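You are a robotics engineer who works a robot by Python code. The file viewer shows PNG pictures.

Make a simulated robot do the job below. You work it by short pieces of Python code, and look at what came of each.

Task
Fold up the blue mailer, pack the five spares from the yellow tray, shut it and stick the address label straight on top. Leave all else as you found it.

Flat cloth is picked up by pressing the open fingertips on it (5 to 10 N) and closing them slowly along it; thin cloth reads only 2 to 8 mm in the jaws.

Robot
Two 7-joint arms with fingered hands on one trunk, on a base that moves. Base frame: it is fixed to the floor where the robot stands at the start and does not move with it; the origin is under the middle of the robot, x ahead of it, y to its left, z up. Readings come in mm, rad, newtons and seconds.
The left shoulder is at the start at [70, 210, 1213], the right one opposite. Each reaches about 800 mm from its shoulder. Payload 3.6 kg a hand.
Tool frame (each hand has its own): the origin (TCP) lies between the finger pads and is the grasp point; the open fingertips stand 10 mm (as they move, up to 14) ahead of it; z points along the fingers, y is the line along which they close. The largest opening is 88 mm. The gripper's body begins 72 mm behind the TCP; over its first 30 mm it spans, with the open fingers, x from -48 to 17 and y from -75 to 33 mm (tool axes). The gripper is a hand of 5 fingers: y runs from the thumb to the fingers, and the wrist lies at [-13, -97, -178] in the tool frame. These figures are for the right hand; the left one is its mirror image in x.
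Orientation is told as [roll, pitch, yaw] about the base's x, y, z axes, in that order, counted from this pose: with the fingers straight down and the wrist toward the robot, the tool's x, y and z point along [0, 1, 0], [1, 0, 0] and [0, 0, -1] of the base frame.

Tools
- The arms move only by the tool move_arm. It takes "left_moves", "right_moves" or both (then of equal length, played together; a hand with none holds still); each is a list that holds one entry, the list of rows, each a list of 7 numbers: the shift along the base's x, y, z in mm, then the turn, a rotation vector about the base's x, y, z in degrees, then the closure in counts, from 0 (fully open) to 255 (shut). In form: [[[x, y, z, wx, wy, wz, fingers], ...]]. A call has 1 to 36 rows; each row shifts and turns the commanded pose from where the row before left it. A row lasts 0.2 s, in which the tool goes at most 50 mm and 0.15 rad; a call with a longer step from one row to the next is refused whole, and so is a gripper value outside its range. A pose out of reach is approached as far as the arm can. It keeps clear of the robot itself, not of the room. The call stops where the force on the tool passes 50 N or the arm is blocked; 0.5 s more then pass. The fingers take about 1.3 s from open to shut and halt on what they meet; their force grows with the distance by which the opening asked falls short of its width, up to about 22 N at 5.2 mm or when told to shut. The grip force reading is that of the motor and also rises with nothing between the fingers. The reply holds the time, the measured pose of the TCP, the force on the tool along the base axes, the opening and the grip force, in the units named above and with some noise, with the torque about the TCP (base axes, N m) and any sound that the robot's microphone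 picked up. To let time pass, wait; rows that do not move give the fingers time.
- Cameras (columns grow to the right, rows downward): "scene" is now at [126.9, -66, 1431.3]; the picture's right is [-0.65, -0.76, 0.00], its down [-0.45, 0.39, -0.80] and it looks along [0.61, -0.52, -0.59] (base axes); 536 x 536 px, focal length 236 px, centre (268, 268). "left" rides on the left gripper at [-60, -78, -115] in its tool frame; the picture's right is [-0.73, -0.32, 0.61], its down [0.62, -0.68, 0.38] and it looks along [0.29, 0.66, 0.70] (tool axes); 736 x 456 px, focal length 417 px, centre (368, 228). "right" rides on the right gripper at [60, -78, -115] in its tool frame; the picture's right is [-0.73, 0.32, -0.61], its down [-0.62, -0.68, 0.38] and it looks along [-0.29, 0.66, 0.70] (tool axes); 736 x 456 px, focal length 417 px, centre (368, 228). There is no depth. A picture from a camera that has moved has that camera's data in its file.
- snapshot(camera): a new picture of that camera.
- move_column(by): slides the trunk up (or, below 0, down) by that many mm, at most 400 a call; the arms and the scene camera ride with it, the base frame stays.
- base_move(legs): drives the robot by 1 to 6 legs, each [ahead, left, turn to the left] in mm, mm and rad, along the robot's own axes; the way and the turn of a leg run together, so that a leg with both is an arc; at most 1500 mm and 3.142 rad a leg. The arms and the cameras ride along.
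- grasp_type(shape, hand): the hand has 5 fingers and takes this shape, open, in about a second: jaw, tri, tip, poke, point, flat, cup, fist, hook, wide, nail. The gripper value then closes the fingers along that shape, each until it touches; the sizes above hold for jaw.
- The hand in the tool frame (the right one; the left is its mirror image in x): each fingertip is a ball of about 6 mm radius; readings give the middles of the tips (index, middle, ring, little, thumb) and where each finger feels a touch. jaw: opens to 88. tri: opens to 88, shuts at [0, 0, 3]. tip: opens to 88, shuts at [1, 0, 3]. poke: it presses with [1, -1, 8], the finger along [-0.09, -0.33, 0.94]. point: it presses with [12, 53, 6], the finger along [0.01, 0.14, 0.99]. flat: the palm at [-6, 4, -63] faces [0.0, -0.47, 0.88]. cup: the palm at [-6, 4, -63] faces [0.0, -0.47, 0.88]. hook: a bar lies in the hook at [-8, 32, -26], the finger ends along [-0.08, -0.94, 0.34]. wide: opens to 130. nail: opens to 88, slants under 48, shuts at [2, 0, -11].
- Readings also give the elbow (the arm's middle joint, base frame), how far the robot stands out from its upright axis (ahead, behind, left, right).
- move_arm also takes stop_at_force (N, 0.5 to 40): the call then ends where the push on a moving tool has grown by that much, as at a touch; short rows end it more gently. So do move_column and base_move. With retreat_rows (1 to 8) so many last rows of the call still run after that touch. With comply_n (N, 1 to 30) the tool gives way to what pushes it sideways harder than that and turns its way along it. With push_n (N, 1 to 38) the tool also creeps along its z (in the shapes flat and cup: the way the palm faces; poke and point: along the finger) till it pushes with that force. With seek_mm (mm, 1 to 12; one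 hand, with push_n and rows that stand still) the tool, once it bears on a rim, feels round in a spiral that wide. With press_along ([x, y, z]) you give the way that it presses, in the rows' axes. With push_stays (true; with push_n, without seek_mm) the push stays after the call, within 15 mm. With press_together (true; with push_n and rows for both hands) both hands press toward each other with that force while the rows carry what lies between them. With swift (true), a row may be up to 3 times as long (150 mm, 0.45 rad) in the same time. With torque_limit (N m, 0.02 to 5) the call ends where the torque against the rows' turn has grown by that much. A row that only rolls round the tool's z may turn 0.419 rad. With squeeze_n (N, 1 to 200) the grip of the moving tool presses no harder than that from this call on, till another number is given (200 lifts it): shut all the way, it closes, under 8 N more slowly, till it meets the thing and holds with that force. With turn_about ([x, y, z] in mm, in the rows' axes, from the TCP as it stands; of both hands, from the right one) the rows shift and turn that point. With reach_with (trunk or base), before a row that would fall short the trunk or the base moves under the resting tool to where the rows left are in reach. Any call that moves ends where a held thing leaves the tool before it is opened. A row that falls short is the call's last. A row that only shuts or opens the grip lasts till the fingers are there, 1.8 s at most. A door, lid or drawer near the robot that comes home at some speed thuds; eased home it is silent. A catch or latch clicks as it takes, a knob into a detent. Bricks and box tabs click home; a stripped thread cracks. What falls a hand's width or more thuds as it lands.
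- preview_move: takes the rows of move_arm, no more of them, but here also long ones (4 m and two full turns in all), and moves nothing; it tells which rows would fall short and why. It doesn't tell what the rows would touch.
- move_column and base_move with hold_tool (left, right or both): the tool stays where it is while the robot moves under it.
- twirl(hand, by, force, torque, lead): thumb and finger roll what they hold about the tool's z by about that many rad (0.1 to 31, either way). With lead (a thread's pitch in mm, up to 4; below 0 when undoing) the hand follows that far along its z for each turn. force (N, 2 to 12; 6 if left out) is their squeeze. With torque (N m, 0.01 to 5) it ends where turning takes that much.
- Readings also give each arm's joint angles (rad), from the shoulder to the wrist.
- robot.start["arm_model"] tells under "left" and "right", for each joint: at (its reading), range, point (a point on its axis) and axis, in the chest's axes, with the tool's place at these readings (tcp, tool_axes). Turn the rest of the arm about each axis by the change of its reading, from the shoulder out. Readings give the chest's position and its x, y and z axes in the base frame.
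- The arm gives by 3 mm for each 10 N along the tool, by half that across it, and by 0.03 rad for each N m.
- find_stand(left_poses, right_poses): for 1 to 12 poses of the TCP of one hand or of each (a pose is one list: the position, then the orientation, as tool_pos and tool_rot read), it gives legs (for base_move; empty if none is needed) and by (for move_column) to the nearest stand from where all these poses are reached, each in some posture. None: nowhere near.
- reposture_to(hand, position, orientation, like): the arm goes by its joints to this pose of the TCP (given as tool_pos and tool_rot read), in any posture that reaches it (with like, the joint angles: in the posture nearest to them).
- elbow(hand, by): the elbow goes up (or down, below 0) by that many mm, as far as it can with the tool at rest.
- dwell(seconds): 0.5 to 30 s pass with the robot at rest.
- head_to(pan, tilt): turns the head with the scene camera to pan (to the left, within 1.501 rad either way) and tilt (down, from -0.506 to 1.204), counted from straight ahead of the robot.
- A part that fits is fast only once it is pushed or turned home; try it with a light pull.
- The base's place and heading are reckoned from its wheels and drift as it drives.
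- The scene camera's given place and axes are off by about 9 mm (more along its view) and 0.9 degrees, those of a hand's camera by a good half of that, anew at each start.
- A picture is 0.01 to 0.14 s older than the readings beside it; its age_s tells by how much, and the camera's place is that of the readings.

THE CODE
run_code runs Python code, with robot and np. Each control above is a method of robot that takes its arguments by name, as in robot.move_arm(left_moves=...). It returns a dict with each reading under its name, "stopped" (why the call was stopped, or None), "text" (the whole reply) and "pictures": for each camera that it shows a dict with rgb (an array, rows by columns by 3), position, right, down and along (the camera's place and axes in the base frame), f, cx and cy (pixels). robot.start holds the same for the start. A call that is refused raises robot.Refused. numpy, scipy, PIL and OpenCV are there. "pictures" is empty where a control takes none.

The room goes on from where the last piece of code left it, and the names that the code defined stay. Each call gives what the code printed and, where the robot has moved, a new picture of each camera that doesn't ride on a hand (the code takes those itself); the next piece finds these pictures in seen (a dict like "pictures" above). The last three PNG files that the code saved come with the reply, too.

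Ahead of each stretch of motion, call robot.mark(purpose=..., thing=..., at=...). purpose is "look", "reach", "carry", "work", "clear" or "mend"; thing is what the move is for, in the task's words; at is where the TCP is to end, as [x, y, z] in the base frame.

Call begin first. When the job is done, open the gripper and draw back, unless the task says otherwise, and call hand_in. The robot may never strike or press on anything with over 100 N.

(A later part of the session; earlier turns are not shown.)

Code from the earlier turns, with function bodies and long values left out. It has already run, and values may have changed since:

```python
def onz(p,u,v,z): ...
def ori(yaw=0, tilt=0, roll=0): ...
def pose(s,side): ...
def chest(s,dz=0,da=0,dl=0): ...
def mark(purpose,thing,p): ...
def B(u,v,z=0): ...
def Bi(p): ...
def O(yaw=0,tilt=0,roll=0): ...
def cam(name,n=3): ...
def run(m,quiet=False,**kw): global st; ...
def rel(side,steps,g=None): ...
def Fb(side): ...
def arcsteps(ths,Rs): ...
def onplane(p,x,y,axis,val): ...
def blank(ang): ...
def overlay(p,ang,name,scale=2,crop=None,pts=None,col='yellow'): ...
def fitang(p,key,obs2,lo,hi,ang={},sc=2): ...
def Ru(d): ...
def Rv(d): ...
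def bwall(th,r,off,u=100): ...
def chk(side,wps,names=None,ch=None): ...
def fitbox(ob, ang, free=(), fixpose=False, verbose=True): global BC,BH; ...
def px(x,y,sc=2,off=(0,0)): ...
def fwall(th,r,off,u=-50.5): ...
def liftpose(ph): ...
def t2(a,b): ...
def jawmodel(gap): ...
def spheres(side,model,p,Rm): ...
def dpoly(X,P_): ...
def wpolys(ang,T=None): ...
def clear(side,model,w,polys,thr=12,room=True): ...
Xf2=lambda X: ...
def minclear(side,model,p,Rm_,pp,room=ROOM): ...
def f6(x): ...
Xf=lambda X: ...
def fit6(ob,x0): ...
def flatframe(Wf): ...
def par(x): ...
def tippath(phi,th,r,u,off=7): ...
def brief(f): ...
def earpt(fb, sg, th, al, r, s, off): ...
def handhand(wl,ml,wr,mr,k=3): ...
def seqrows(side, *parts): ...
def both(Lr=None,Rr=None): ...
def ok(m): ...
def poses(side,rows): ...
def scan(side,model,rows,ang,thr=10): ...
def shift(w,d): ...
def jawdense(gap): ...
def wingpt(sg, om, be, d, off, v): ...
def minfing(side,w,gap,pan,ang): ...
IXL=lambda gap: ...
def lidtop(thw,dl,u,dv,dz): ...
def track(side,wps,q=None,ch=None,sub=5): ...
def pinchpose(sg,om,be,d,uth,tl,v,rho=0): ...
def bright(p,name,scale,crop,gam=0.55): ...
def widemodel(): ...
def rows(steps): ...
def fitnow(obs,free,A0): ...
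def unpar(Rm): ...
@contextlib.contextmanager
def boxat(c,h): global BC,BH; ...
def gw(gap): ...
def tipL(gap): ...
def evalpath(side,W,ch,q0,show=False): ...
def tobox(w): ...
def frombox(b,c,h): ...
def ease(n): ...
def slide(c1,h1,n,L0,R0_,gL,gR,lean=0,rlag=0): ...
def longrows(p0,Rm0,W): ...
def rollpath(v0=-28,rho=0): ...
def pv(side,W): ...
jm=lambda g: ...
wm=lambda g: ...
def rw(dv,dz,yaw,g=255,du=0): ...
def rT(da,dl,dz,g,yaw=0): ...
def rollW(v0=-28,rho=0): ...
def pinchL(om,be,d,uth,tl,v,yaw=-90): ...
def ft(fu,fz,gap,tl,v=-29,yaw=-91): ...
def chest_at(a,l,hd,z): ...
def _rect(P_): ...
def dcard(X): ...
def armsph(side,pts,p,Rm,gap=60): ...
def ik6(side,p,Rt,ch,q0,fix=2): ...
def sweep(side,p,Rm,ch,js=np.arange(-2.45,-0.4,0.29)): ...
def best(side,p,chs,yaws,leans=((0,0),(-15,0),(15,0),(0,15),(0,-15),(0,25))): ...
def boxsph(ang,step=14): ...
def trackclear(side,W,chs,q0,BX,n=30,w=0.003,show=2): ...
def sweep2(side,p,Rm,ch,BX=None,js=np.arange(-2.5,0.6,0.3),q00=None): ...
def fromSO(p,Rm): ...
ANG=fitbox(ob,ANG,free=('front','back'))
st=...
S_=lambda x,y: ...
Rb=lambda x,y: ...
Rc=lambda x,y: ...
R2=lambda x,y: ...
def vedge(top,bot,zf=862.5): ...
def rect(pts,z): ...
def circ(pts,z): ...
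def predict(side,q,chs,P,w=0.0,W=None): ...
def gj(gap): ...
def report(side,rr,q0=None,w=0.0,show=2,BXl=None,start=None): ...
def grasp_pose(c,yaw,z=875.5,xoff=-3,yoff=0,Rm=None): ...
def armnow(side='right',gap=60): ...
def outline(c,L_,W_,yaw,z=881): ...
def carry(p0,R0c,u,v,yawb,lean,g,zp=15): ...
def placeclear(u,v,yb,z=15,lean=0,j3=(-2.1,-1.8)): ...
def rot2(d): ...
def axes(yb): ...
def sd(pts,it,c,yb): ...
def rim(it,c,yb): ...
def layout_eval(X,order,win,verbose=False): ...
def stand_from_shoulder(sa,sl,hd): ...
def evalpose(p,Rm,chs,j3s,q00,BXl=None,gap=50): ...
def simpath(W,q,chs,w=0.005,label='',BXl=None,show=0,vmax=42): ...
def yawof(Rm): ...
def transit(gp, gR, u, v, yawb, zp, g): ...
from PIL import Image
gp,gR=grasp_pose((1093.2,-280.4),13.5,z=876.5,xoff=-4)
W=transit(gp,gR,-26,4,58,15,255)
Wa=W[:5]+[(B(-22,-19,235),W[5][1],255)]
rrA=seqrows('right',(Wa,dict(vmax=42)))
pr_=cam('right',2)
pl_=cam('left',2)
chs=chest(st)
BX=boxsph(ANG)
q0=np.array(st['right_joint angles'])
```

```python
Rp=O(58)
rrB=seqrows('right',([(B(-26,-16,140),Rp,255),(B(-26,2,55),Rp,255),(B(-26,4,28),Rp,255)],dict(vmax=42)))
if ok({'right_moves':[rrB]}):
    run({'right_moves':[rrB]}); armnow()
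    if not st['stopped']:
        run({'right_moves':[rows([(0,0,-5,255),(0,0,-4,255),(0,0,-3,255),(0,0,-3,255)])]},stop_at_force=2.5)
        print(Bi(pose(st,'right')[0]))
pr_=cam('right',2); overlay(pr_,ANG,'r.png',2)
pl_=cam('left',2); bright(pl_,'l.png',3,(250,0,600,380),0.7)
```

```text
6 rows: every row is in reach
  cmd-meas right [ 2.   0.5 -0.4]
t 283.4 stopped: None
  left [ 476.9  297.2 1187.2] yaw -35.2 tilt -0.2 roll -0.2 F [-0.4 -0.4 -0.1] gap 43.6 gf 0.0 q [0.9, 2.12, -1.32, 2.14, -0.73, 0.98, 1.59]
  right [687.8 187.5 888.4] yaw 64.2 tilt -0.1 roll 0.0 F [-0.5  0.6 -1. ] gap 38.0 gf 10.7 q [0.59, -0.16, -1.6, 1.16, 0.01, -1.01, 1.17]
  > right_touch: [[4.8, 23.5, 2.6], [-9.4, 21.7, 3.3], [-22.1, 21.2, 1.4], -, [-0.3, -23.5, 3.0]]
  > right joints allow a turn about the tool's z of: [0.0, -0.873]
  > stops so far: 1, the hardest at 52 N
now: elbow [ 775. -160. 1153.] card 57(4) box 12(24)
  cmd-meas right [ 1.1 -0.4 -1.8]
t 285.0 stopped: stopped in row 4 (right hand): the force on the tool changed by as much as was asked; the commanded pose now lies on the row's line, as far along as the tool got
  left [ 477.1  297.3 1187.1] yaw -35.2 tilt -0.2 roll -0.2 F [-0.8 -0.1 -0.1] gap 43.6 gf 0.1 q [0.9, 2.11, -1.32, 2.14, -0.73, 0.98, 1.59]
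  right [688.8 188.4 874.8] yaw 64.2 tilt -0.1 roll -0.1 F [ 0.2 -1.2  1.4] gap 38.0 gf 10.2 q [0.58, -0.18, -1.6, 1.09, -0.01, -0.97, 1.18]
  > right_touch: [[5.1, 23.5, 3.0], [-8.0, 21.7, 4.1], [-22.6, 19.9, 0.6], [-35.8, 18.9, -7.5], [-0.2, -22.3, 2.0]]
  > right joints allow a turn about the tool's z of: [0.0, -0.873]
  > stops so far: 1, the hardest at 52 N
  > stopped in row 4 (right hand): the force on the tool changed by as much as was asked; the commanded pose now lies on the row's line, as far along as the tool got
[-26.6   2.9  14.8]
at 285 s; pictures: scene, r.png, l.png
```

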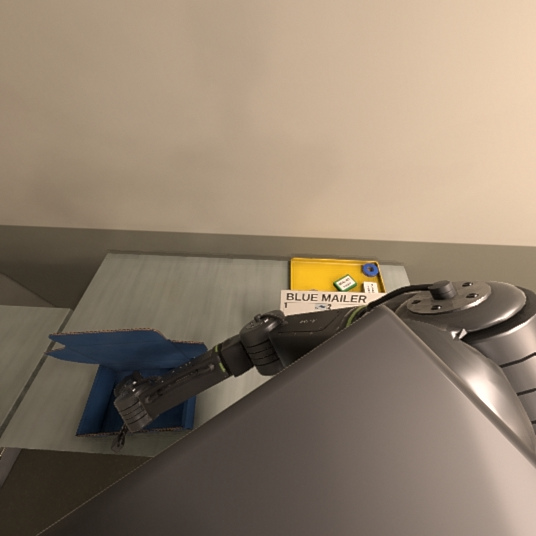

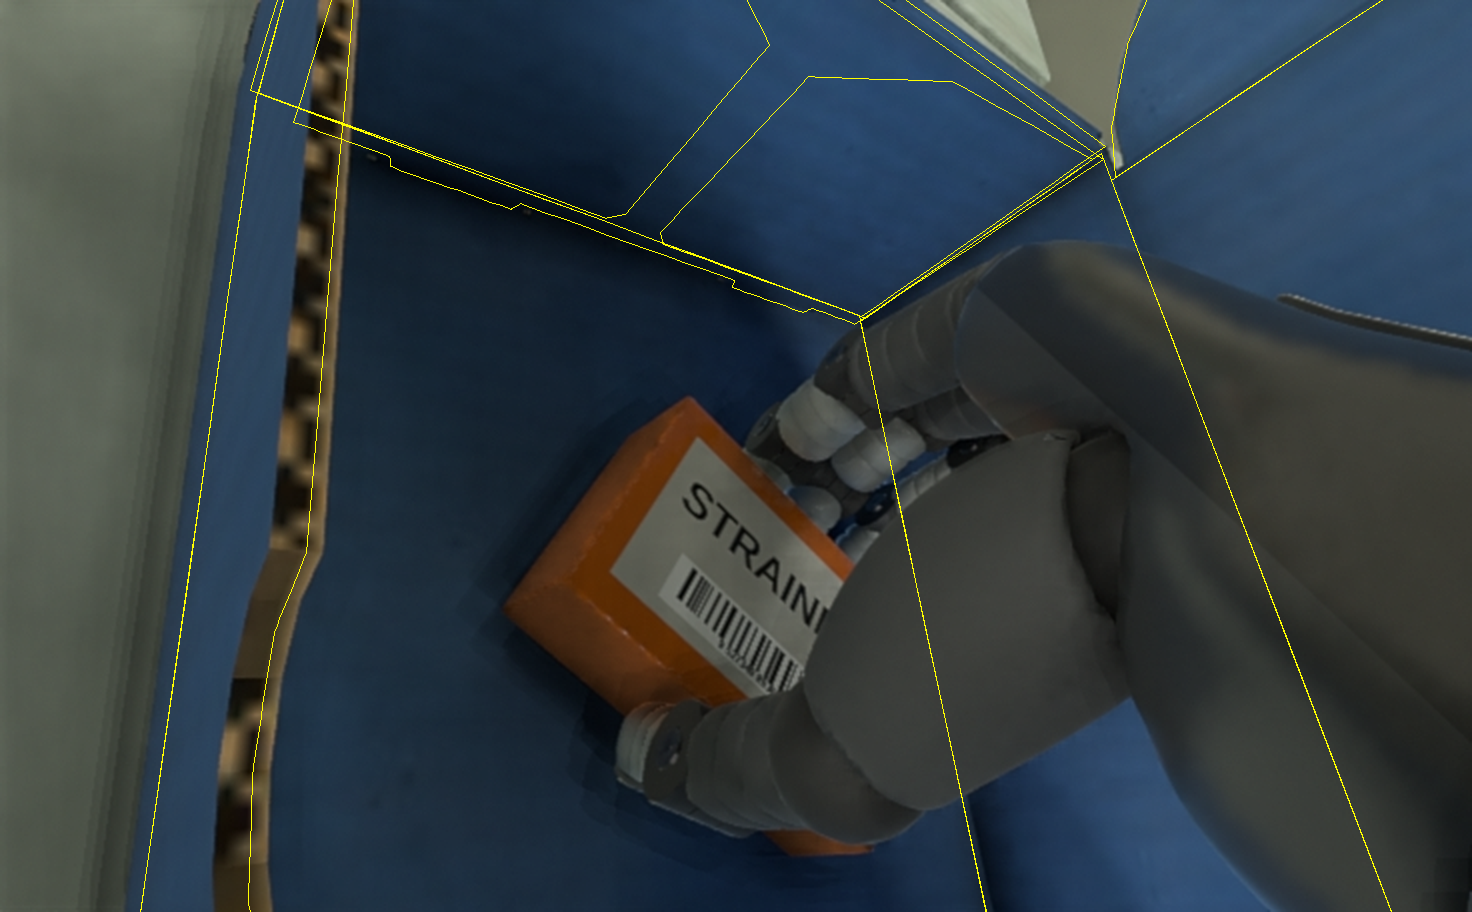

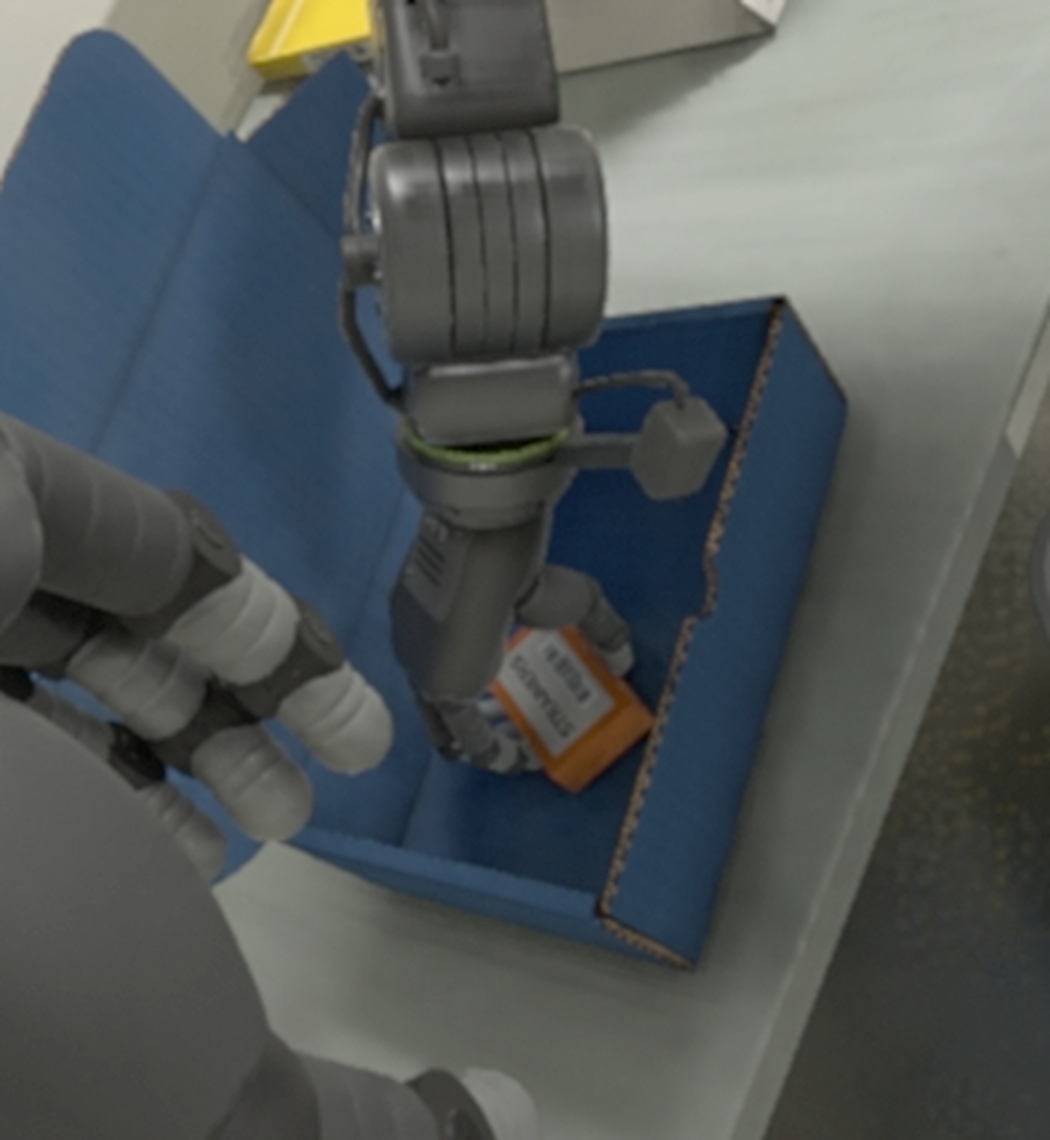

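```python
chs=chest(st); q0=np.array(st['right_joint angles'])
def clr(u,v,yb,zs=(140,80,15),js=(-2.1,-1.9,-1.7,-1.55,-1.4),chs_=None):
    out=[]
    for z in zs:
        row=[]
        for j in js:
            qq=q0.copy(); qq[2]=j
            vv=v if z<100 else min(v,-8)-8
            q,e,mg,pts=ik6('right',B(u,vv,z),O(yb),chs_ or chs,qq)
            X,r=armsph('right',pts,B(u,vv,z),O(yb),50); db=(np.linalg.norm(X[:,None]-BX[None],axis=2).min(1)-r)
            row.append('%3d/%3d/%3d%s'%((dcard(X)-r).min(),db[:13].min(),db[13:].min(),' ' if e<5e-3 else '!'))
        print('   z%3d'%z,' '.join(row),'j2 %.2f'%q[1])
for u,v,yb in [(-50,4,58),(-65,0,58),(0,-40,58),(20,0,58),(35,0,58),(53,5,58),(35,0,40),(45,-40,58),(-60,-40,58)]:
    print(u,v,yb); clr(u,v,yb)
for du in (-15,-25,-35):
    print(du); ok({'right_moves':[rows([(du/2,0,2,255),(du/2,0,-2,255)])]})
```

```text
-50 4 58
   z140 163/ 51/ 30  108/ 40/ 30   69/ 36/ 30   59/ 43/ 30   68/ 54/ 30  j2 -0.21
   z 80 115/ 14/ 16   80/ 15/ 16   60/ 23/ 16   60/ 31/ 16   69/ 42/ 16  j2 -0.20
   z 15 102/ 19/ 13   88/ 28/ 13   84/ 31/ 13   86/ 37/ 13   93/ 44/ 13  j2 -0.28
-65 0 58
   z140 169/ 53/ 33  118/ 39/ 33   82/ 33/ 33   72/ 38/ 33   79/ 50/ 33  j2 -0.26
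   z 80 126/ 14/ 19   94/ 14/ 19   77/ 23/ 19   76/ 33/ 19   83/ 43/ 19  j2 -0.26
   z 15 117/ 21/ 16! 109/ 30/ 16  105/ 38/ 16  106/ 43/ 16  111/ 49/ 16  j2 -0.35
0 -40 58
   z140 141/ 69/ 57   74/ 62/ 57   37/ 72/ 57!  43/ 84/ 57!  64/ 95/ 57! j2 -0.12
   z 80  88/ 47/ 14   46/ 57/ 14   38/ 64/ 14   50/ 71/ 14   69/ 83/ 14  j2 -0.11
   z 15  68/ 32/  9   54/ 32/  9   57/ 32/  9   68/ 32/  9   85/ 32/  9  j2 -0.14
20 0 58
   z140 129/ 61/ 39   62/ 59/ 39   17/ 64/ 39   18/ 71/ 39!  36/ 72/ 39! j2 -0.01
   z 80  74/ 37/ 21   28/ 43/ 21   12/ 51/ 21   22/ 53/ 21   39/ 56/ 21  j2 0.01
   z 15  43/ 26/ 17   24/ 26/ 17   29/ 32/ 17   39/ 39/ 17   55/ 39/ 17  j2 -0.03
35 0 58
   z140 121/ 66/ 35   53/ 66/ 35   10/ 72/ 35!  12/ 73/ 35!  32/ 72/ 35! j2 0.03
   z 80  66/ 44/ 19   20/ 52/ 19    6/ 53/ 19   16/ 56/ 19   34/ 56/ 19  j2 0.06
   z 15  33/ 26/ 17   16/ 27/ 17   22/ 33/ 17   33/ 33/ 17   49/ 33/ 17  j2 0.02
53 5 58
   z140 111/ 71/ 35   43/ 71/ 35    3/ 73/ 35!   7/ 73/ 35!  28/ 73/ 35! j2 0.08
   z 80  58/ 50/ 11   15/ 50/ 11   -1/ 50/ 11    9/ 50/ 11   27/ 50/ 11  j2 0.12
   z 15  23/ 26/ 12    7/ 30/ 12   13/ 30/ 12   25/ 30/ 12   42/ 30/ 12  j2 0.08
35 0 40
   z140 131/ 70/ 34!  61/ 70/ 34!  22/ 80/ 34!  31/ 90/ 34!  54/ 96/ 34! j2 -0.06
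   z 80  75/ 48/ 13   30/ 57/ 13!  23/ 60/ 13!  35/ 66/ 13!  54/ 73/ 13! j2 -0.03
   z 15  49/ 37/ 14   34/ 37/ 14   40/ 37/ 14   52/ 37/ 14   69/ 37/ 14  j2 -0.07
45 -40 58
   z140 113/ 81/ 57   41/ 85/ 57!  13/ 95/ 57!  27/100/ 57!  52/105/ 57! j2 0.00
   z 80  56/ 69/ 14   16/ 70/ 14   19/ 75/ 14   34/ 84/ 14   56/ 95/ 14  j2 0.03
   z 15  33/ 31/  9   25/ 31/  9   35/ 31/  9   49/ 31/  9   69/ 31/  9  j2 -0.00
-60 -40 58
   z140 168/ 60/ 57! 119/ 51/ 57   87/ 51/ 57   83/ 62/ 57   94/ 77/ 57  j2 -0.29
   z 80 130/ 36/ 16  100/ 40/ 16   87/ 52/ 16   89/ 64/ 16  100/ 78/ 16  j2 -0.30
   z 15 116/ 28/  8! 117/ 32/  8  114/ 33/  8  117/ 33/  8  125/ 32/  8  j2 -0.37
-15
2 rows: every row is in reach
-25
2 rows: right hand would fall short: row 2 (row 2: the arm would meet the robot's body; short by 12.0 mm and 0.0 rad; the last pose is in reach with the trunk moved by -50.0 mm; with reach_with the robot looks for a place from which the rows are in reach)
right fingertips at the last pose, as now bent (base frame): [[732.0, -56.0, 872.0], [740.0, -66.0, 872.0], [748.0, -77.0, 875.0], [755.0, -89.0, 885.0], [694.0, -93.0, 873.0]]
-35
2 rows: right hand would fall short: row 1, 2 (row 1: the arm would meet the robot's body; short by 15.0 mm and 0.0 rad; the last pose is in reach with the trunk moved by -50.0 mm; with reach_with the robot looks for a place from which the rows are in reach)
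right fingertips at the last pose, as now bent (base frame): [[735.0, -46.0, 872.0], [743.0, -57.0, 872.0], [751.0, -67.0, 875.0], [758.0, -80.0, 885.0], [697.0, -83.0, 873.0]]
at 285 s; pictures: scene
```

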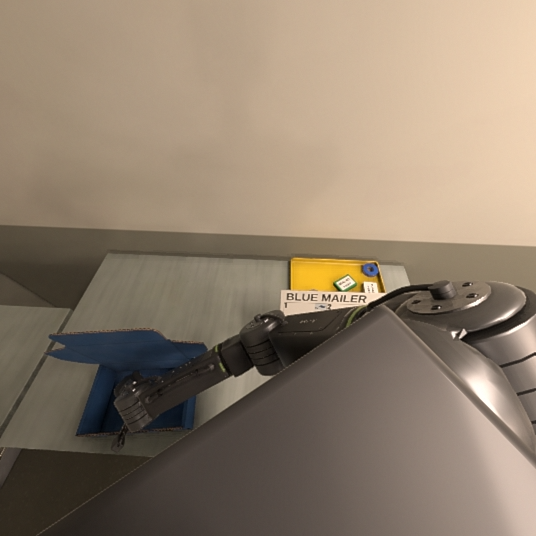

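```python
tin=(1019.7,-296.8)
for yw in (75,90,105):
    gp,gR=grasp_pose(tin,yw,z=876.5,xoff=-2)
    Wt=transit(gp,gR,-26,4,58,33,gj(62))
    Wb=[(B(-26,4,45),O(58),gj(54))]+Wt[:6][::-1]+[(gp,gR,gj(62))]
    rr=seqrows('right',(Wb,dict(vmax=42)))
    print('yaw',yw)
    for w in (0,0.005):
        report('right',rr,w=w,show=3 if w==0 else 0)
    t=robot.preview_move(right_moves=[rr])['text']; print(t)
```

```text
yaw 75
2 [675. 187. 973.] [ 0.7 -0.1 -1.5  1.5  0.1 -1.3  1.1] e0 m0.13 elb [ 792. -158. 1166.] card 42(4) lid-arm 47 hand 27(11) wall 332
5 [ 666.  182. 1103.] [ 1.1 -0.1 -1.6  1.8  0.5 -1.4  1.3] e29 m0.00 elb [ 850. -109. 1257.] card 87(4) lid-arm 93 hand 32(11) wall 273
8 [ 689.  157. 1179.] [ 1.6 -0.1 -1.7  1.9  0.9 -1.4  1.6] e0 m0.00 elb [ 895. -101. 1402.] card 217(3) lid-arm 146 hand 38(6) wall 228
11 [ 795.   78. 1195.] [ 1.6  0.4 -1.7  2.2  0.9 -1.3  1.5] e0 m0.12 elb [ 968. -221. 1419.] card 224(3) lid-arm 147 hand 47(12) wall 155
14 [ 894.   -3. 1187.] [ 1.7  0.8 -1.8  2.3  0.9 -1.   1.1] e0 m0.20 elb [ 981. -361. 1418.] card 142(25) lid-arm 205 hand 136(0) wall 143
17 [ 971.  -90. 1172.] [ 1.7  1.2 -1.9  2.3  1.1 -0.8  0.7] e0 m0.24 elb [ 944. -470. 1411.] card 83(25) lid-arm 290 hand 229(0) wall 156
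20 [1001. -186. 1131.] [ 1.7  1.5 -2.   2.2  1.2 -0.6  0.2] e0 m0.30 elb [ 885. -544. 1396.] card 81(26) lid-arm 343 hand 273(0) wall 128
23 [1013. -266. 1041.] [ 1.5  1.6 -2.2  2.   1.5 -0.4 -0.4] e0 m0.40 elb [ 864. -562. 1387.] card 23(36) lid-arm 371 hand 317(2) wall 116
26 [1018. -296.  926.] [ 0.8  1.4 -1.8  1.6  2.7 -0.2 -1.6] e0 m0.17 elb [ 895. -525. 1340.] card 8(36) lid-arm 383 hand 340(2) wall 113
28 [1018. -296.  876.] [ 0.6  1.2 -1.6  1.5  2.9 -0.2 -1.9] e0 m0.00 elb [ 892. -510. 1298.] card 2(36) lid-arm 383 hand 347(16) wall 113
min card, box-arm, box-hand, wall [  2.  34.  17. 114.]
min card, box-arm, box-hand, wall [  2.  35.  17. 114.]
every row is in reach
right fingertips at the last pose, as now bent (base frame): [[831.0, -652.0, 874.0], [841.0, -661.0, 874.0], [850.0, -670.0, 877.0], [860.0, -681.0, 887.0], [801.0, -695.0, 875.0]]
yaw 90
2 [675. 187. 974.] [ 0.7 -0.1 -1.5  1.5  0.1 -1.3  1.1] e0 m0.13 elb [ 792. -158. 1166.] card 42(4) lid-arm 47 hand 27(11) wall 332
5 [ 666.  182. 1104.] [ 1.1 -0.1 -1.6  1.8  0.5 -1.4  1.3] e29 m0.00 elb [ 850. -109. 1258.] card 87(4) lid-arm 93 hand 32(11) wall 273
8 [ 689.  157. 1179.] [ 1.6 -0.1 -1.7  1.9  0.9 -1.4  1.6] e0 m0.00 elb [ 896. -102. 1401.] card 216(3) lid-arm 146 hand 38(6) wall 228
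11 [ 795.   78. 1195.] [ 1.6  0.4 -1.7  2.2  0.9 -1.3  1.4] e0 m0.14 elb [ 969. -223. 1417.] card 223(3) lid-arm 148 hand 48(12) wall 154
14 [ 894.   -3. 1187.] [ 1.7  0.9 -1.8  2.3  0.9 -1.   1.1] e0 m0.21 elb [ 980. -365. 1418.] card 141(25) lid-arm 207 hand 134(0) wall 143
17 [ 971.  -90. 1172.] [ 1.7  1.2 -1.9  2.2  1.2 -0.8  0.5] e0 m0.27 elb [ 943. -472. 1412.] card 84(25) lid-arm 294 hand 226(0) wall 158
20 [1001. -186. 1131.] [ 1.7  1.5 -2.   2.2  1.4 -0.6 -0.1] e0 m0.34 elb [ 887. -542. 1396.] card 86(25) lid-arm 348 hand 269(0) wall 132
23 [1013. -266. 1041.] [ 1.5  1.6 -2.2  1.9  1.9 -0.4 -0.9] e0 m0.41 elb [ 871. -556. 1387.] card 32(36) lid-arm 379 hand 311(2) wall 122
26 [1018. -297.  926.] [ 1.1  1.3 -2.   1.5  2.8 -0.4 -1.9] e0 m0.06 elb [ 910. -509. 1344.] card 25(36) lid-arm 392 hand 332(2) wall 109
28 [1018. -297.  876.] [ 0.8  1.2 -1.8  1.4  2.9 -0.4 -2. ] e0 m0.00 elb [ 908. -493. 1300.] card 19(36) lid-arm 392 hand 341(2) wall 109
min card, box-arm, box-hand, wall [ 20.  34.  17. 110.]
min card, box-arm, box-hand, wall [ 20.  35.  17. 110.]
every row is in reach
right fingertips at the last pose, as now bent (base frame): [[825.0, -650.0, 874.0], [836.0, -656.0, 874.0], [848.0, -662.0, 877.0], [860.0, -670.0, 887.0], [807.0, -700.0, 875.0]]
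yaw 105
2 [675. 187. 974.] [ 0.7 -0.1 -1.5  1.5  0.1 -1.3  1.1] e0 m0.13 elb [ 792. -158. 1166.] card 42(4) lid-arm 47 hand 27(11) wall 332
5 [ 666.  182. 1104.] [ 1.1 -0.1 -1.6  1.8  0.5 -1.4  1.3] e29 m0.00 elb [ 850. -109. 1258.] card 87(4) lid-arm 93 hand 32(11) wall 273
8 [ 689.  156. 1179.] [ 1.6 -0.1 -1.7  1.9  0.9 -1.4  1.6] e0 m0.00 elb [ 897. -102. 1400.] card 215(3) lid-arm 145 hand 38(6) wall 227
11 [ 795.   78. 1195.] [ 1.6  0.4 -1.7  2.2  0.9 -1.3  1.4] e0 m0.15 elb [ 970. -225. 1416.] card 223(3) lid-arm 148 hand 47(0) wall 154
14 [ 895.   -3. 1187.] [ 1.7  0.9 -1.8  2.3  1.  -1.   1. ] e0 m0.22 elb [ 980. -368. 1418.] card 140(25) lid-arm 208 hand 132(0) wall 144
17 [ 971.  -90. 1172.] [ 1.7  1.2 -1.9  2.2  1.2 -0.7  0.4] e0 m0.29 elb [ 942. -473. 1412.] card 86(25) lid-arm 297 hand 224(0) wall 161
20 [1001. -187. 1131.] [ 1.7  1.5 -2.   2.1  1.6 -0.7 -0.3] e0 m0.39 elb [ 890. -539. 1397.] card 91(25) lid-arm 353 hand 265(0) wall 135
23 [1013. -267. 1041.] [ 1.5  1.5 -2.1  1.9  2.1 -0.6 -1.2] e0 m0.44 elb [ 880. -548. 1387.] card 45(36) lid-arm 385 hand 305(2) wall 107
26 [1018. -297.  926.] [ 1.1  1.3 -2.1  1.4  2.7 -0.6 -2. ] e0 m0.13 elb [ 921. -494. 1340.] card 47(36) lid-arm 398 hand 327(2) wall 84
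28 [1018. -297.  876.] [ 0.9  1.1 -2.   1.2  2.9 -0.6 -2.2] e0 m0.00 elb [ 923. -471. 1302.] card 41(36) lid-arm 398 hand 336(2) wall 84
min card, box-arm, box-hand, wall [42. 34. 17. 85.]
min card, box-arm, box-hand, wall [42. 35. 17. 85.]
every row is in reach
right fingertips at the last pose, as now bent (base frame): [[818.0, -649.0, 874.0], [831.0, -652.0, 874.0], [843.0, -655.0, 877.0], [857.0, -660.0, 887.0], [813.0, -702.0, 875.0]]
at 285 s; pictures: scene
```

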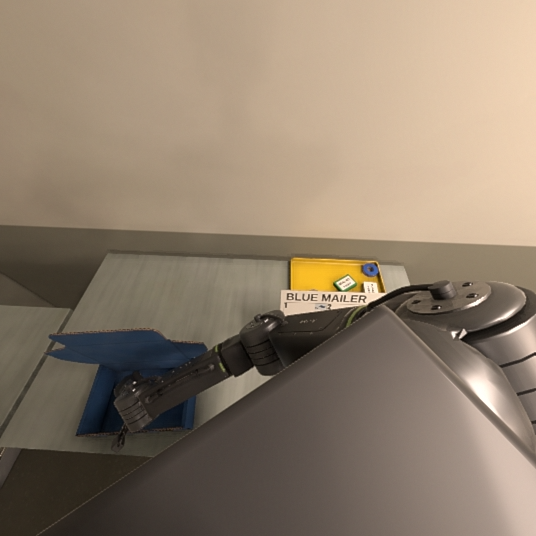

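```python
gp,gR=grasp_pose(tin,100,z=876.5,xoff=-2)
Wt=transit(gp,gR,-26,4,58,33,gj(64))
mark('clear','spare: STRAINERS box',B(-26,-16,140))
run({'right_moves':[rows([(0,0,0.5,gj(54))])]},quiet=True)
Wb=[(B(-26,3,50),O(58),gj(54)),(Wt[5][0],Wt[5][1],gj(54))]+Wt[1:5][::-1]
Wb[-1]=(np.array([1025,-268,1040.]),ori(94),gj(64))
rr=seqrows('right',(Wb,dict(vmax=42)))
report('right',rr,w=0,show=0)
if ok({'right_moves':[rr]}):
    run({'right_moves':[rr[:4]]},quiet=True) if False else None
    mark('reach','spare: SPRINGS tin',gp)
    run({'right_moves':[rr]}); armnow()
    rr=seqrows('right',([(gp+[0,0,55],gR,gj(64)),(gp,gR,gj(64))],dict(vmax=42)))
    report('right',rr,w=0.005,show=1)
pr_=cam('right',2); overlay(pr_,None,'r.png',2,None,[np.array([tin[0]+24.5*np.cos(t),tin[1]+24.5*np.sin(t),881]) for t in np.linspace(0,6.28,16)])
pl_=cam('left',2); bright(pl_,'l.png',3,(250,0,600,380),0.7)
```

```text
min card, box-arm, box-hand, wall [42. 35. 16. 96.]
25 rows: every row is in reach
  cmd-meas right [-1.1 -1.1  0.1]
t 292.6 stopped: None
  left [ 477.9  294.9 1187.1] yaw -35.3 tilt -0.3 roll -0.2 F [-0.5 -1.   0.3] gap 43.6 gf 0.1 q [0.9, 2.11, -1.32, 2.14, -0.73, 0.98, 1.58]
  right [1026.1 -266.9 1039.9] yaw 93.9 tilt 0.2 roll 0.3 F [-0.2 -0.3 -0.6] gap 64.3 gf 0.0 q [1.58, 1.5, -2.2, 1.82, 2.16, -0.57, -1.23]
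  > right joints allow a turn about the tool's z of: [0.175, -2.618]
  > stops so far: 1, the hardest at 52 N
now: elbow [ 889. -546. 1388.] card 56(36) box 315(15)
0 [1023. -277. 1018.] [ 1.5  1.5 -2.2  1.8  2.3 -0.5 -1.4] e0 m0.39 elb [ 892. -540. 1383.] card 49(36) lid-arm 393 hand 318(2) wall 95
1 [1019. -291.  978.] [ 1.3  1.4 -2.1  1.7  2.5 -0.5 -1.7] e0 m0.39 elb [ 903. -527. 1370.] card 44(36) lid-arm 395 hand 324(2) wall 95
2 [1018. -297.  937.] [ 1.1  1.3 -2.   1.5  2.7 -0.5 -1.9] e0 m0.21 elb [ 913. -510. 1347.] card 41(36) lid-arm 397 hand 327(2) wall 93
3 [1018. -297.  896.] [ 0.9  1.2 -1.9  1.4  2.8 -0.5 -2. ] e0 m0.10 elb [ 917. -492. 1315.] card 36(36) lid-arm 396 hand 333(2) wall 93
4 [1018. -297.  876.] [ 0.8  1.2 -1.8  1.3  2.8 -0.5 -2.1] e0 m0.10 elb [ 915. -485. 1297.] card 34(36) lid-arm 396 hand 337(2) wall 93
min card, box-arm, box-hand, wall [ 34. 394. 318.  93.]
at 293 s; pictures: scene, r.png, l.png
```

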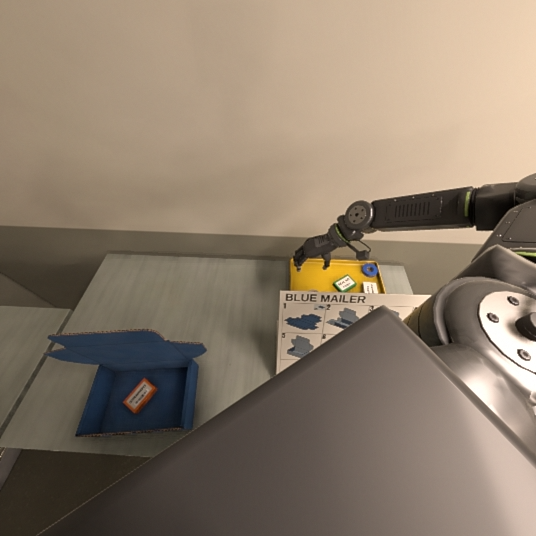

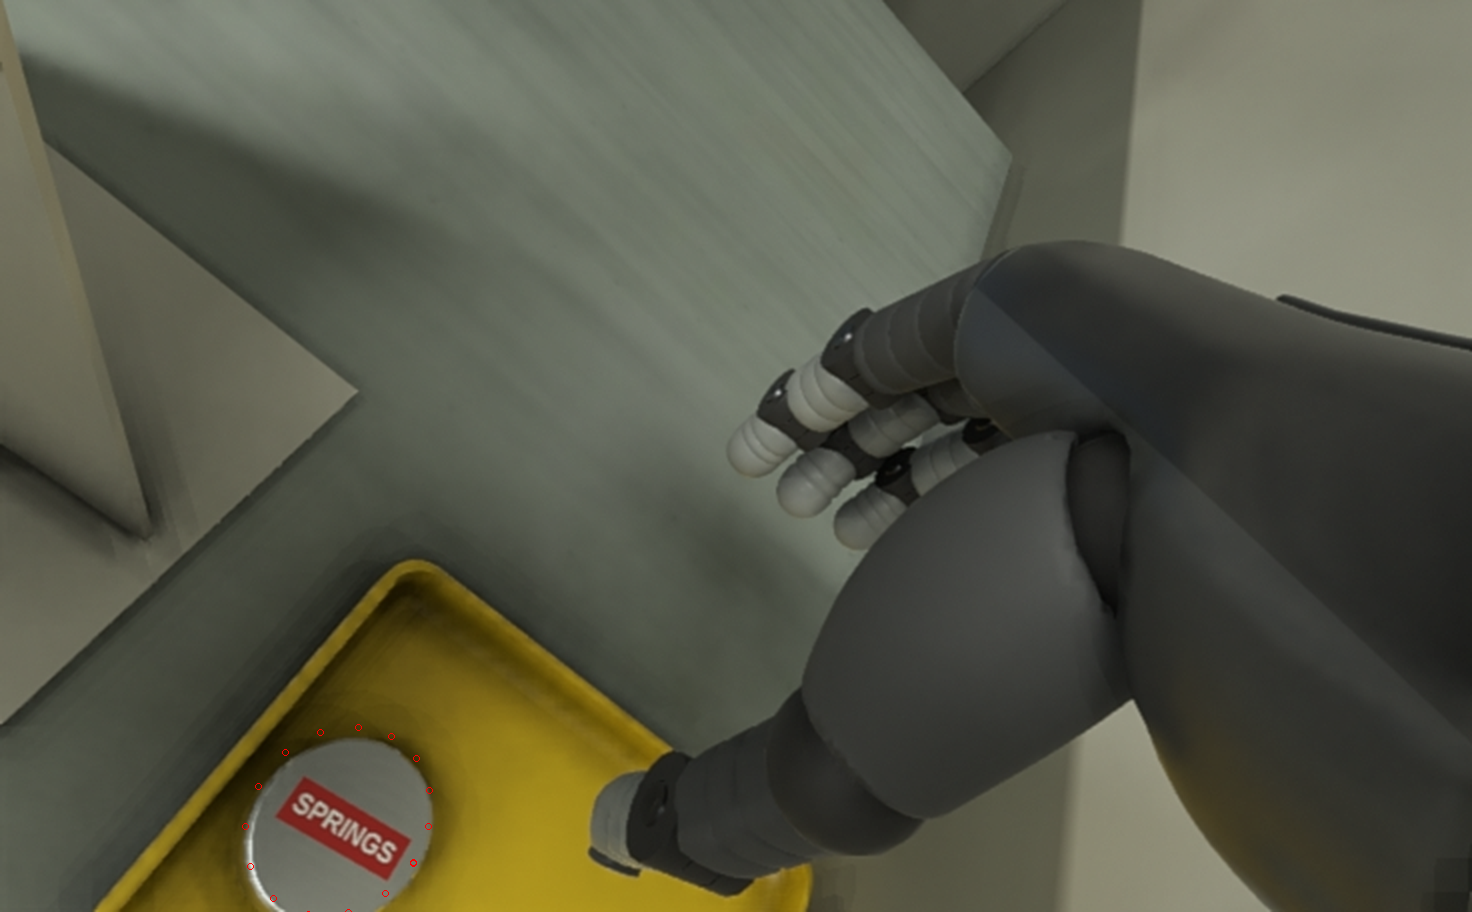

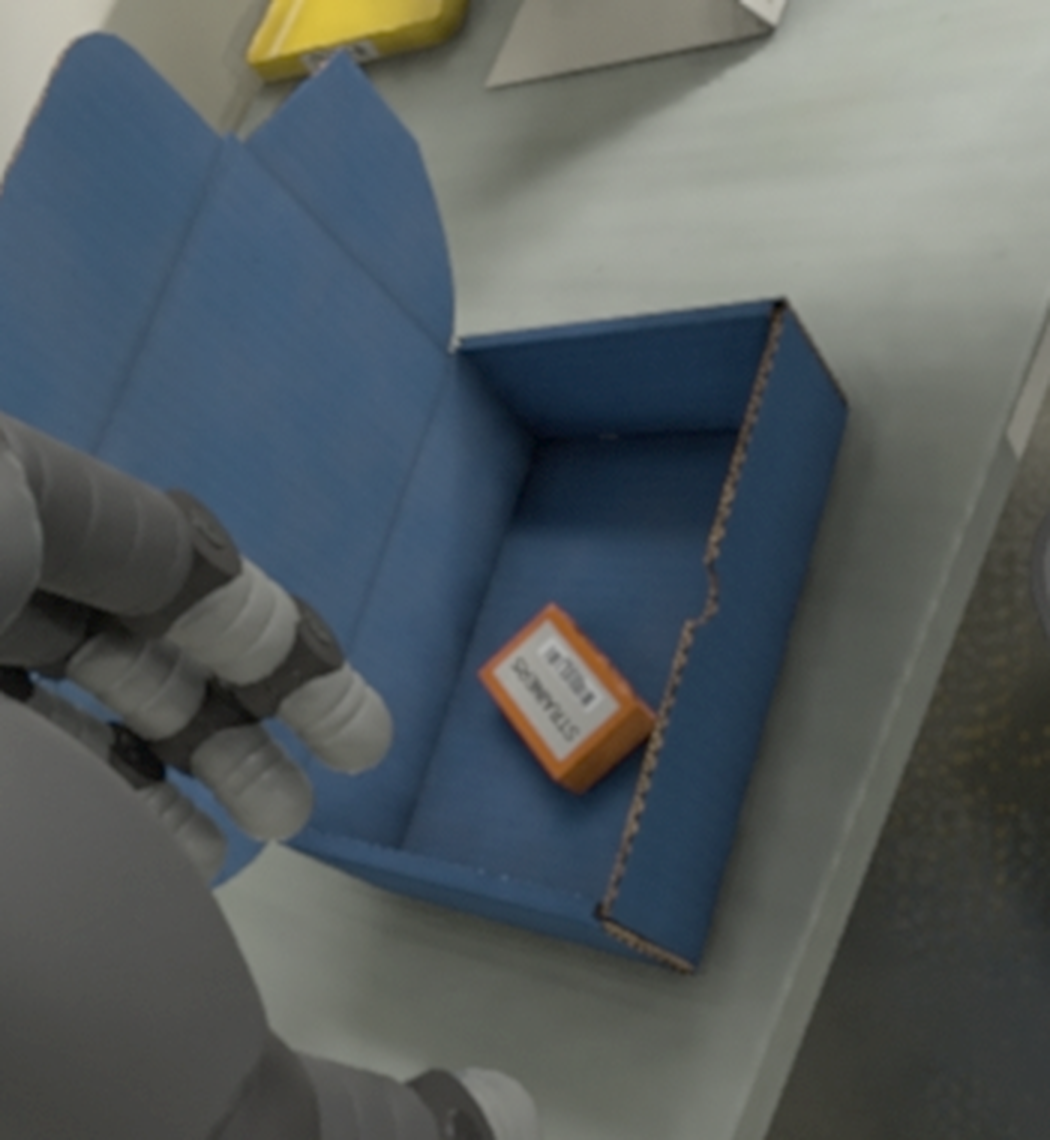

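```python
E=[(358,738),(305,752),(266,795),(254,850),(262,882),(432,805),(424,855),(400,748),(390,897),(422,772)]
for z in (875,881,886):
    P=np.array([onz(pr_,*px(x,y),z)[:2] for x,y in E]); A=np.c_[2*P,np.ones(len(P))]; s=np.linalg.lstsq(A,(P**2).sum(1),rcond=None)[0]; print(z,s[:2],2*np.sqrt(s[2]+s[0]**2+s[1]**2))
tin=(1020.0,-298.5)
gp,gR=grasp_pose(tin,100,z=876.5,xoff=-2)
rr=seqrows('right',([(gp+[0,0,70],gR,gj(65)),(gp+[0,0,22],gR,gj(65))],dict(vmax=42)))
if ok({'right_moves':[rr]}):
    run({'right_moves':[rr]}); armnow()
pr_=cam('right',2); overlay(pr_,None,'r.png',2,None,[np.array([tin[0]+24.5*np.cos(t),tin[1]+24.5*np.sin(t),881]) for t in np.linspace(0,6.28,16)])
```

```text
875 [1023.1 -296.5] 48.547528125614
881 [1022.  -297.7] 47.497206087299446
886 [1021.1 -298.6] 46.62193772193896
5 rows: every row is in reach
  cmd-meas right [-0.5  0.7  0.9]
t 294.2 stopped: None
  left [ 477.9  295.  1187.1] yaw -35.3 tilt -0.3 roll -0.2 F [-0.3  0.3  0.3] gap 43.6 gf 0.0 q [0.9, 2.11, -1.32, 2.14, -0.73, 0.98, 1.58]
  right [1018.6 -299.5  897.6] yaw 99.9 tilt 0.1 roll 0.5 F [-0.   0.3 -0.9] gap 66.0 gf 0.0 q [0.82, 1.24, -1.78, 1.38, 2.67, -0.54, -1.96]
  > right joints allow a turn about the tool's z of: [1.222, -2.269]
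  > stops so far: 1, the hardest at 52 N
now: elbow [ 915. -501. 1312.] card 38(36) box 336(15)
at 294 s; pictures: scene, r.png
```

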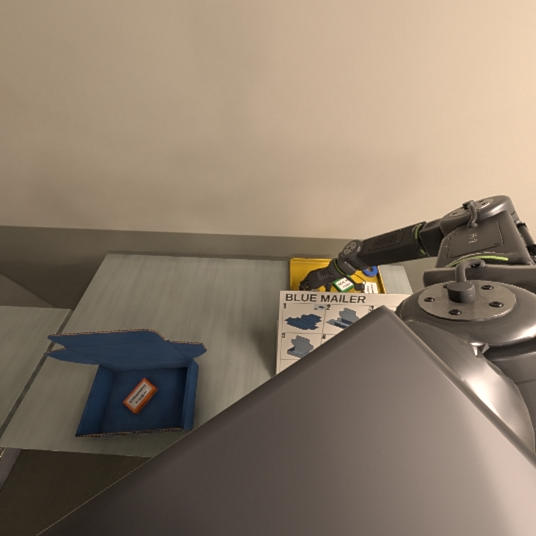

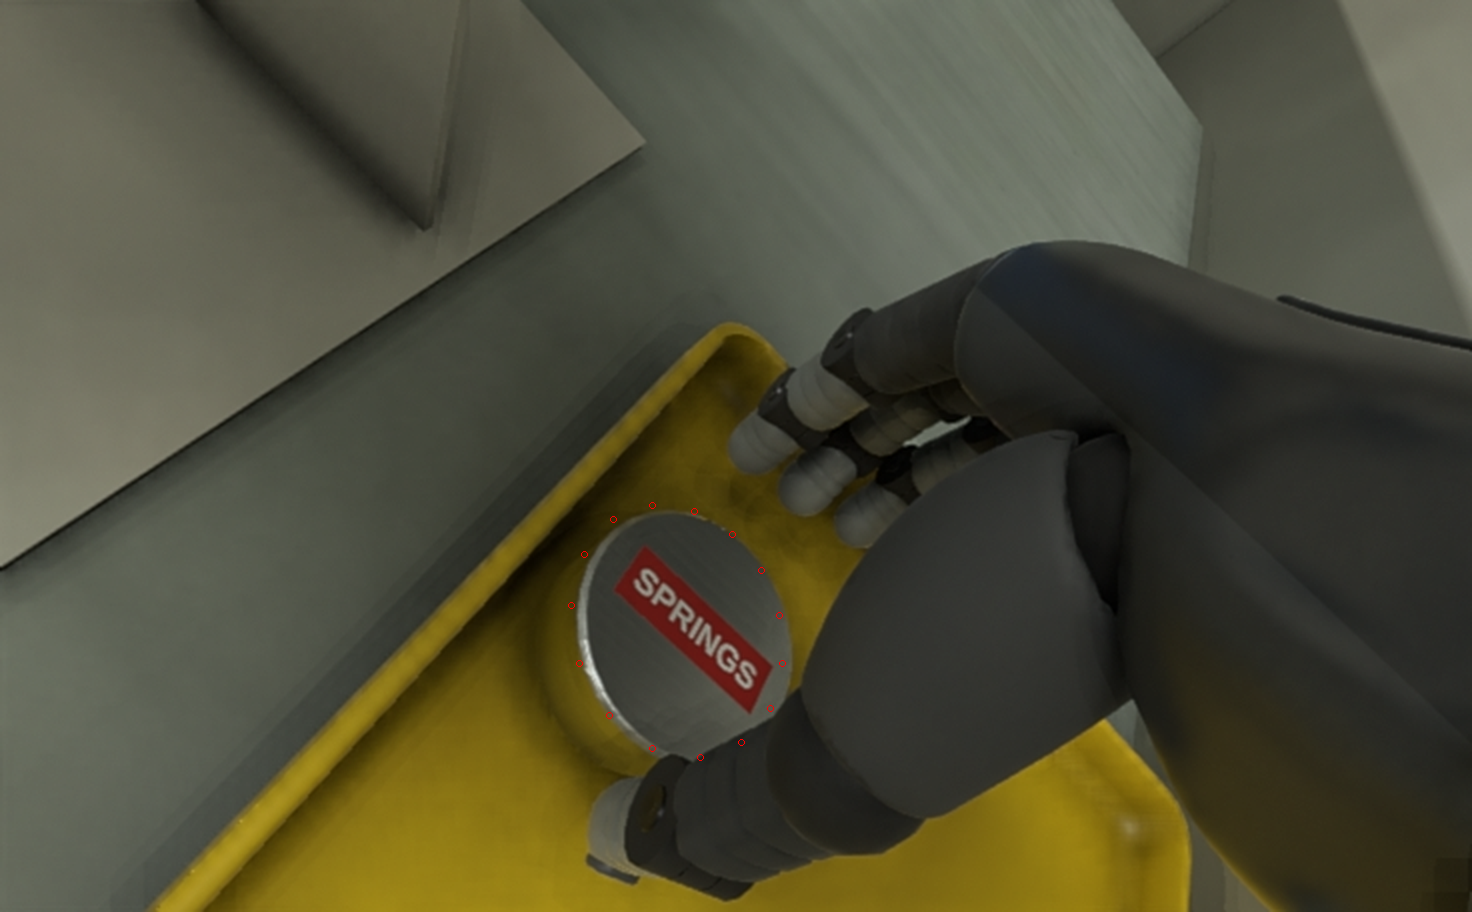

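```python
tin=(1021.8,-298.3)
gp,gR=grasp_pose(tin,100,z=877,xoff=-2.5)
rr=seqrows('right',([(gp,gR,gj(65))],dict(n=3)))
run({'right_moves':[rr]},stop_at_force=5,quiet=True)
print(st['stopped'],pose(st,'right')[0],st['right_fingertips'])
if not st['stopped']:
    run({'right_moves':[[rT(0,0,0,255)]]},squeeze_n=10)
    print(st['right_fingertips']); armnow()
pr_=cam('right',2); Image.fromarray(pr_['rgb']).resize((1472,912),Image.BICUBIC).save('r.png')
W=transit(gp,gR,-25,4,58,33,255); W[1]=(np.array([1025,-268,1040.]),ori(94),255)
rrA=seqrows('right',(W[:6]+[(B(-25,2,70),O(58),255),(B(-25,4,46),O(58),255)],dict(vmax=42)))
report('right',rrA,w=0.005,show=3); ok({'right_moves':[rrA]})
```

```text
None [1019.8 -299.3  876.7] [[4.8, 37.8, 4.1], [-9.0, 38.6, 3.5], [-23.4, 38.7, 1.1], [-35.9, 38.1, -11.5], [0.4, -38.7, 3.0]]
  cmd-meas right [-0.3  0.3  0.6]
t 297.5 stopped: None
  left [ 478.   295.  1187.1] yaw -35.3 tilt -0.3 roll -0.2 F [-0.1  0.1 -0.1] gap 43.6 gf 0.1 q [0.9, 2.11, -1.32, 2.14, -0.73, 0.98, 1.58]
  right [1019.7 -299.1  876.4] yaw 100.0 tilt 0.2 roll 0.3 F [-0.2 -0.2 -0.2] gap 39.3 gf 9.9 q [0.71, 1.18, -1.66, 1.3, 2.66, -0.56, -1.98]
  > left_mean force: [-0.04, 0.05, -0.1]
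  > right_mean force: [-0.05, 0.02, 0.11]
  > right_touch: [[3.5, 22.4, 3.6], [-7.4, 23.0, 3.6], [-19.5, 15.7, -1.1], -, [0.7, -23.8, 1.5]]
  > right joints allow a turn about the tool's z of: [1.222, -2.269]
  > stops so far: 1, the hardest at 52 N
[[5.0, 25.7, 4.4], [-9.7, 26.2, 3.9], [-22.2, 20.3, 0.3], [-34.9, 20.3, -9.9], [0.4, -28.2, 2.7]]
now: elbow [ 911. -492. 1290.] card 36(36) box 341(15)
2 [1021. -292.  975.] [ 0.9  1.4 -1.7  1.6  2.3 -0.6 -1.6] e0 m0.52 elb [ 894. -534. 1354.] card 46(36) lid-arm 397 hand 339(16) wall 93
5 [1022. -244. 1076.] [ 1.1  1.5 -1.6  1.9  1.9 -0.6 -0.9] e0 m0.58 elb [ 879. -552. 1385.] card 69(36) lid-arm 383 hand 315(2) wall 105
8 [ 996. -150. 1153.] [ 1.2  1.4 -1.4  2.2  1.4 -0.8 -0. ] e0 m0.34 elb [ 907. -523. 1379.] card 96(25) lid-arm 339 hand 264(0) wall 139
11 [ 949.  -63. 1177.] [ 1.3  1.1 -1.4  2.3  1.1 -1.   0.5] e0 m0.25 elb [ 952. -452. 1361.] card 116(26) lid-arm 268 hand 204(0) wall 171
14 [ 864.   21. 1190.] [ 1.3  0.7 -1.4  2.3  0.9 -1.3  1. ] e0 m0.14 elb [ 980. -333. 1347.] card 170(4) lid-arm 184 hand 100(0) wall 144
17 [ 771.   98. 1195.] [ 1.5  0.3 -1.6  2.2  0.8 -1.4  1.4] e0 m0.00 elb [ 958. -195. 1382.] card 197(3) lid-arm 142 hand 34(0) wall 166
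20 [ 670.  169. 1169.] [ 1.6 -0.2 -1.8  1.9  0.9 -1.4  1.6] e0 m0.03 elb [ 877.  -85. 1403.] card 221(3) lid-arm 147 hand 59(9) wall 247
23 [ 667.  182. 1075.] [ 1.5 -0.2 -2.   1.7  0.7 -1.2  1.7] e0 m0.16 elb [ 856.  -73. 1357.] card 189(4) lid-arm 87 hand 42(11) wall 268
26 [683. 186. 953.] [ 1.2 -0.3 -2.1  1.4  0.5 -1.1  1.7] e0 m0.14 elb [ 833.  -88. 1272.] card 114(4) lid-arm 23 hand 29(19) wall 291
28 [690. 187. 906.] [ 1.  -0.3 -2.1  1.2  0.4 -1.   1.6] e0 m0.15 elb [ 816. -102. 1234.] card 85(4) lid-arm 17 hand 23(19) wall 308
min card, box-arm, box-hand, wall [38. 17. 23. 91.]
29 rows: every row is in reach
at 298 s; pictures: scene, r.png
```

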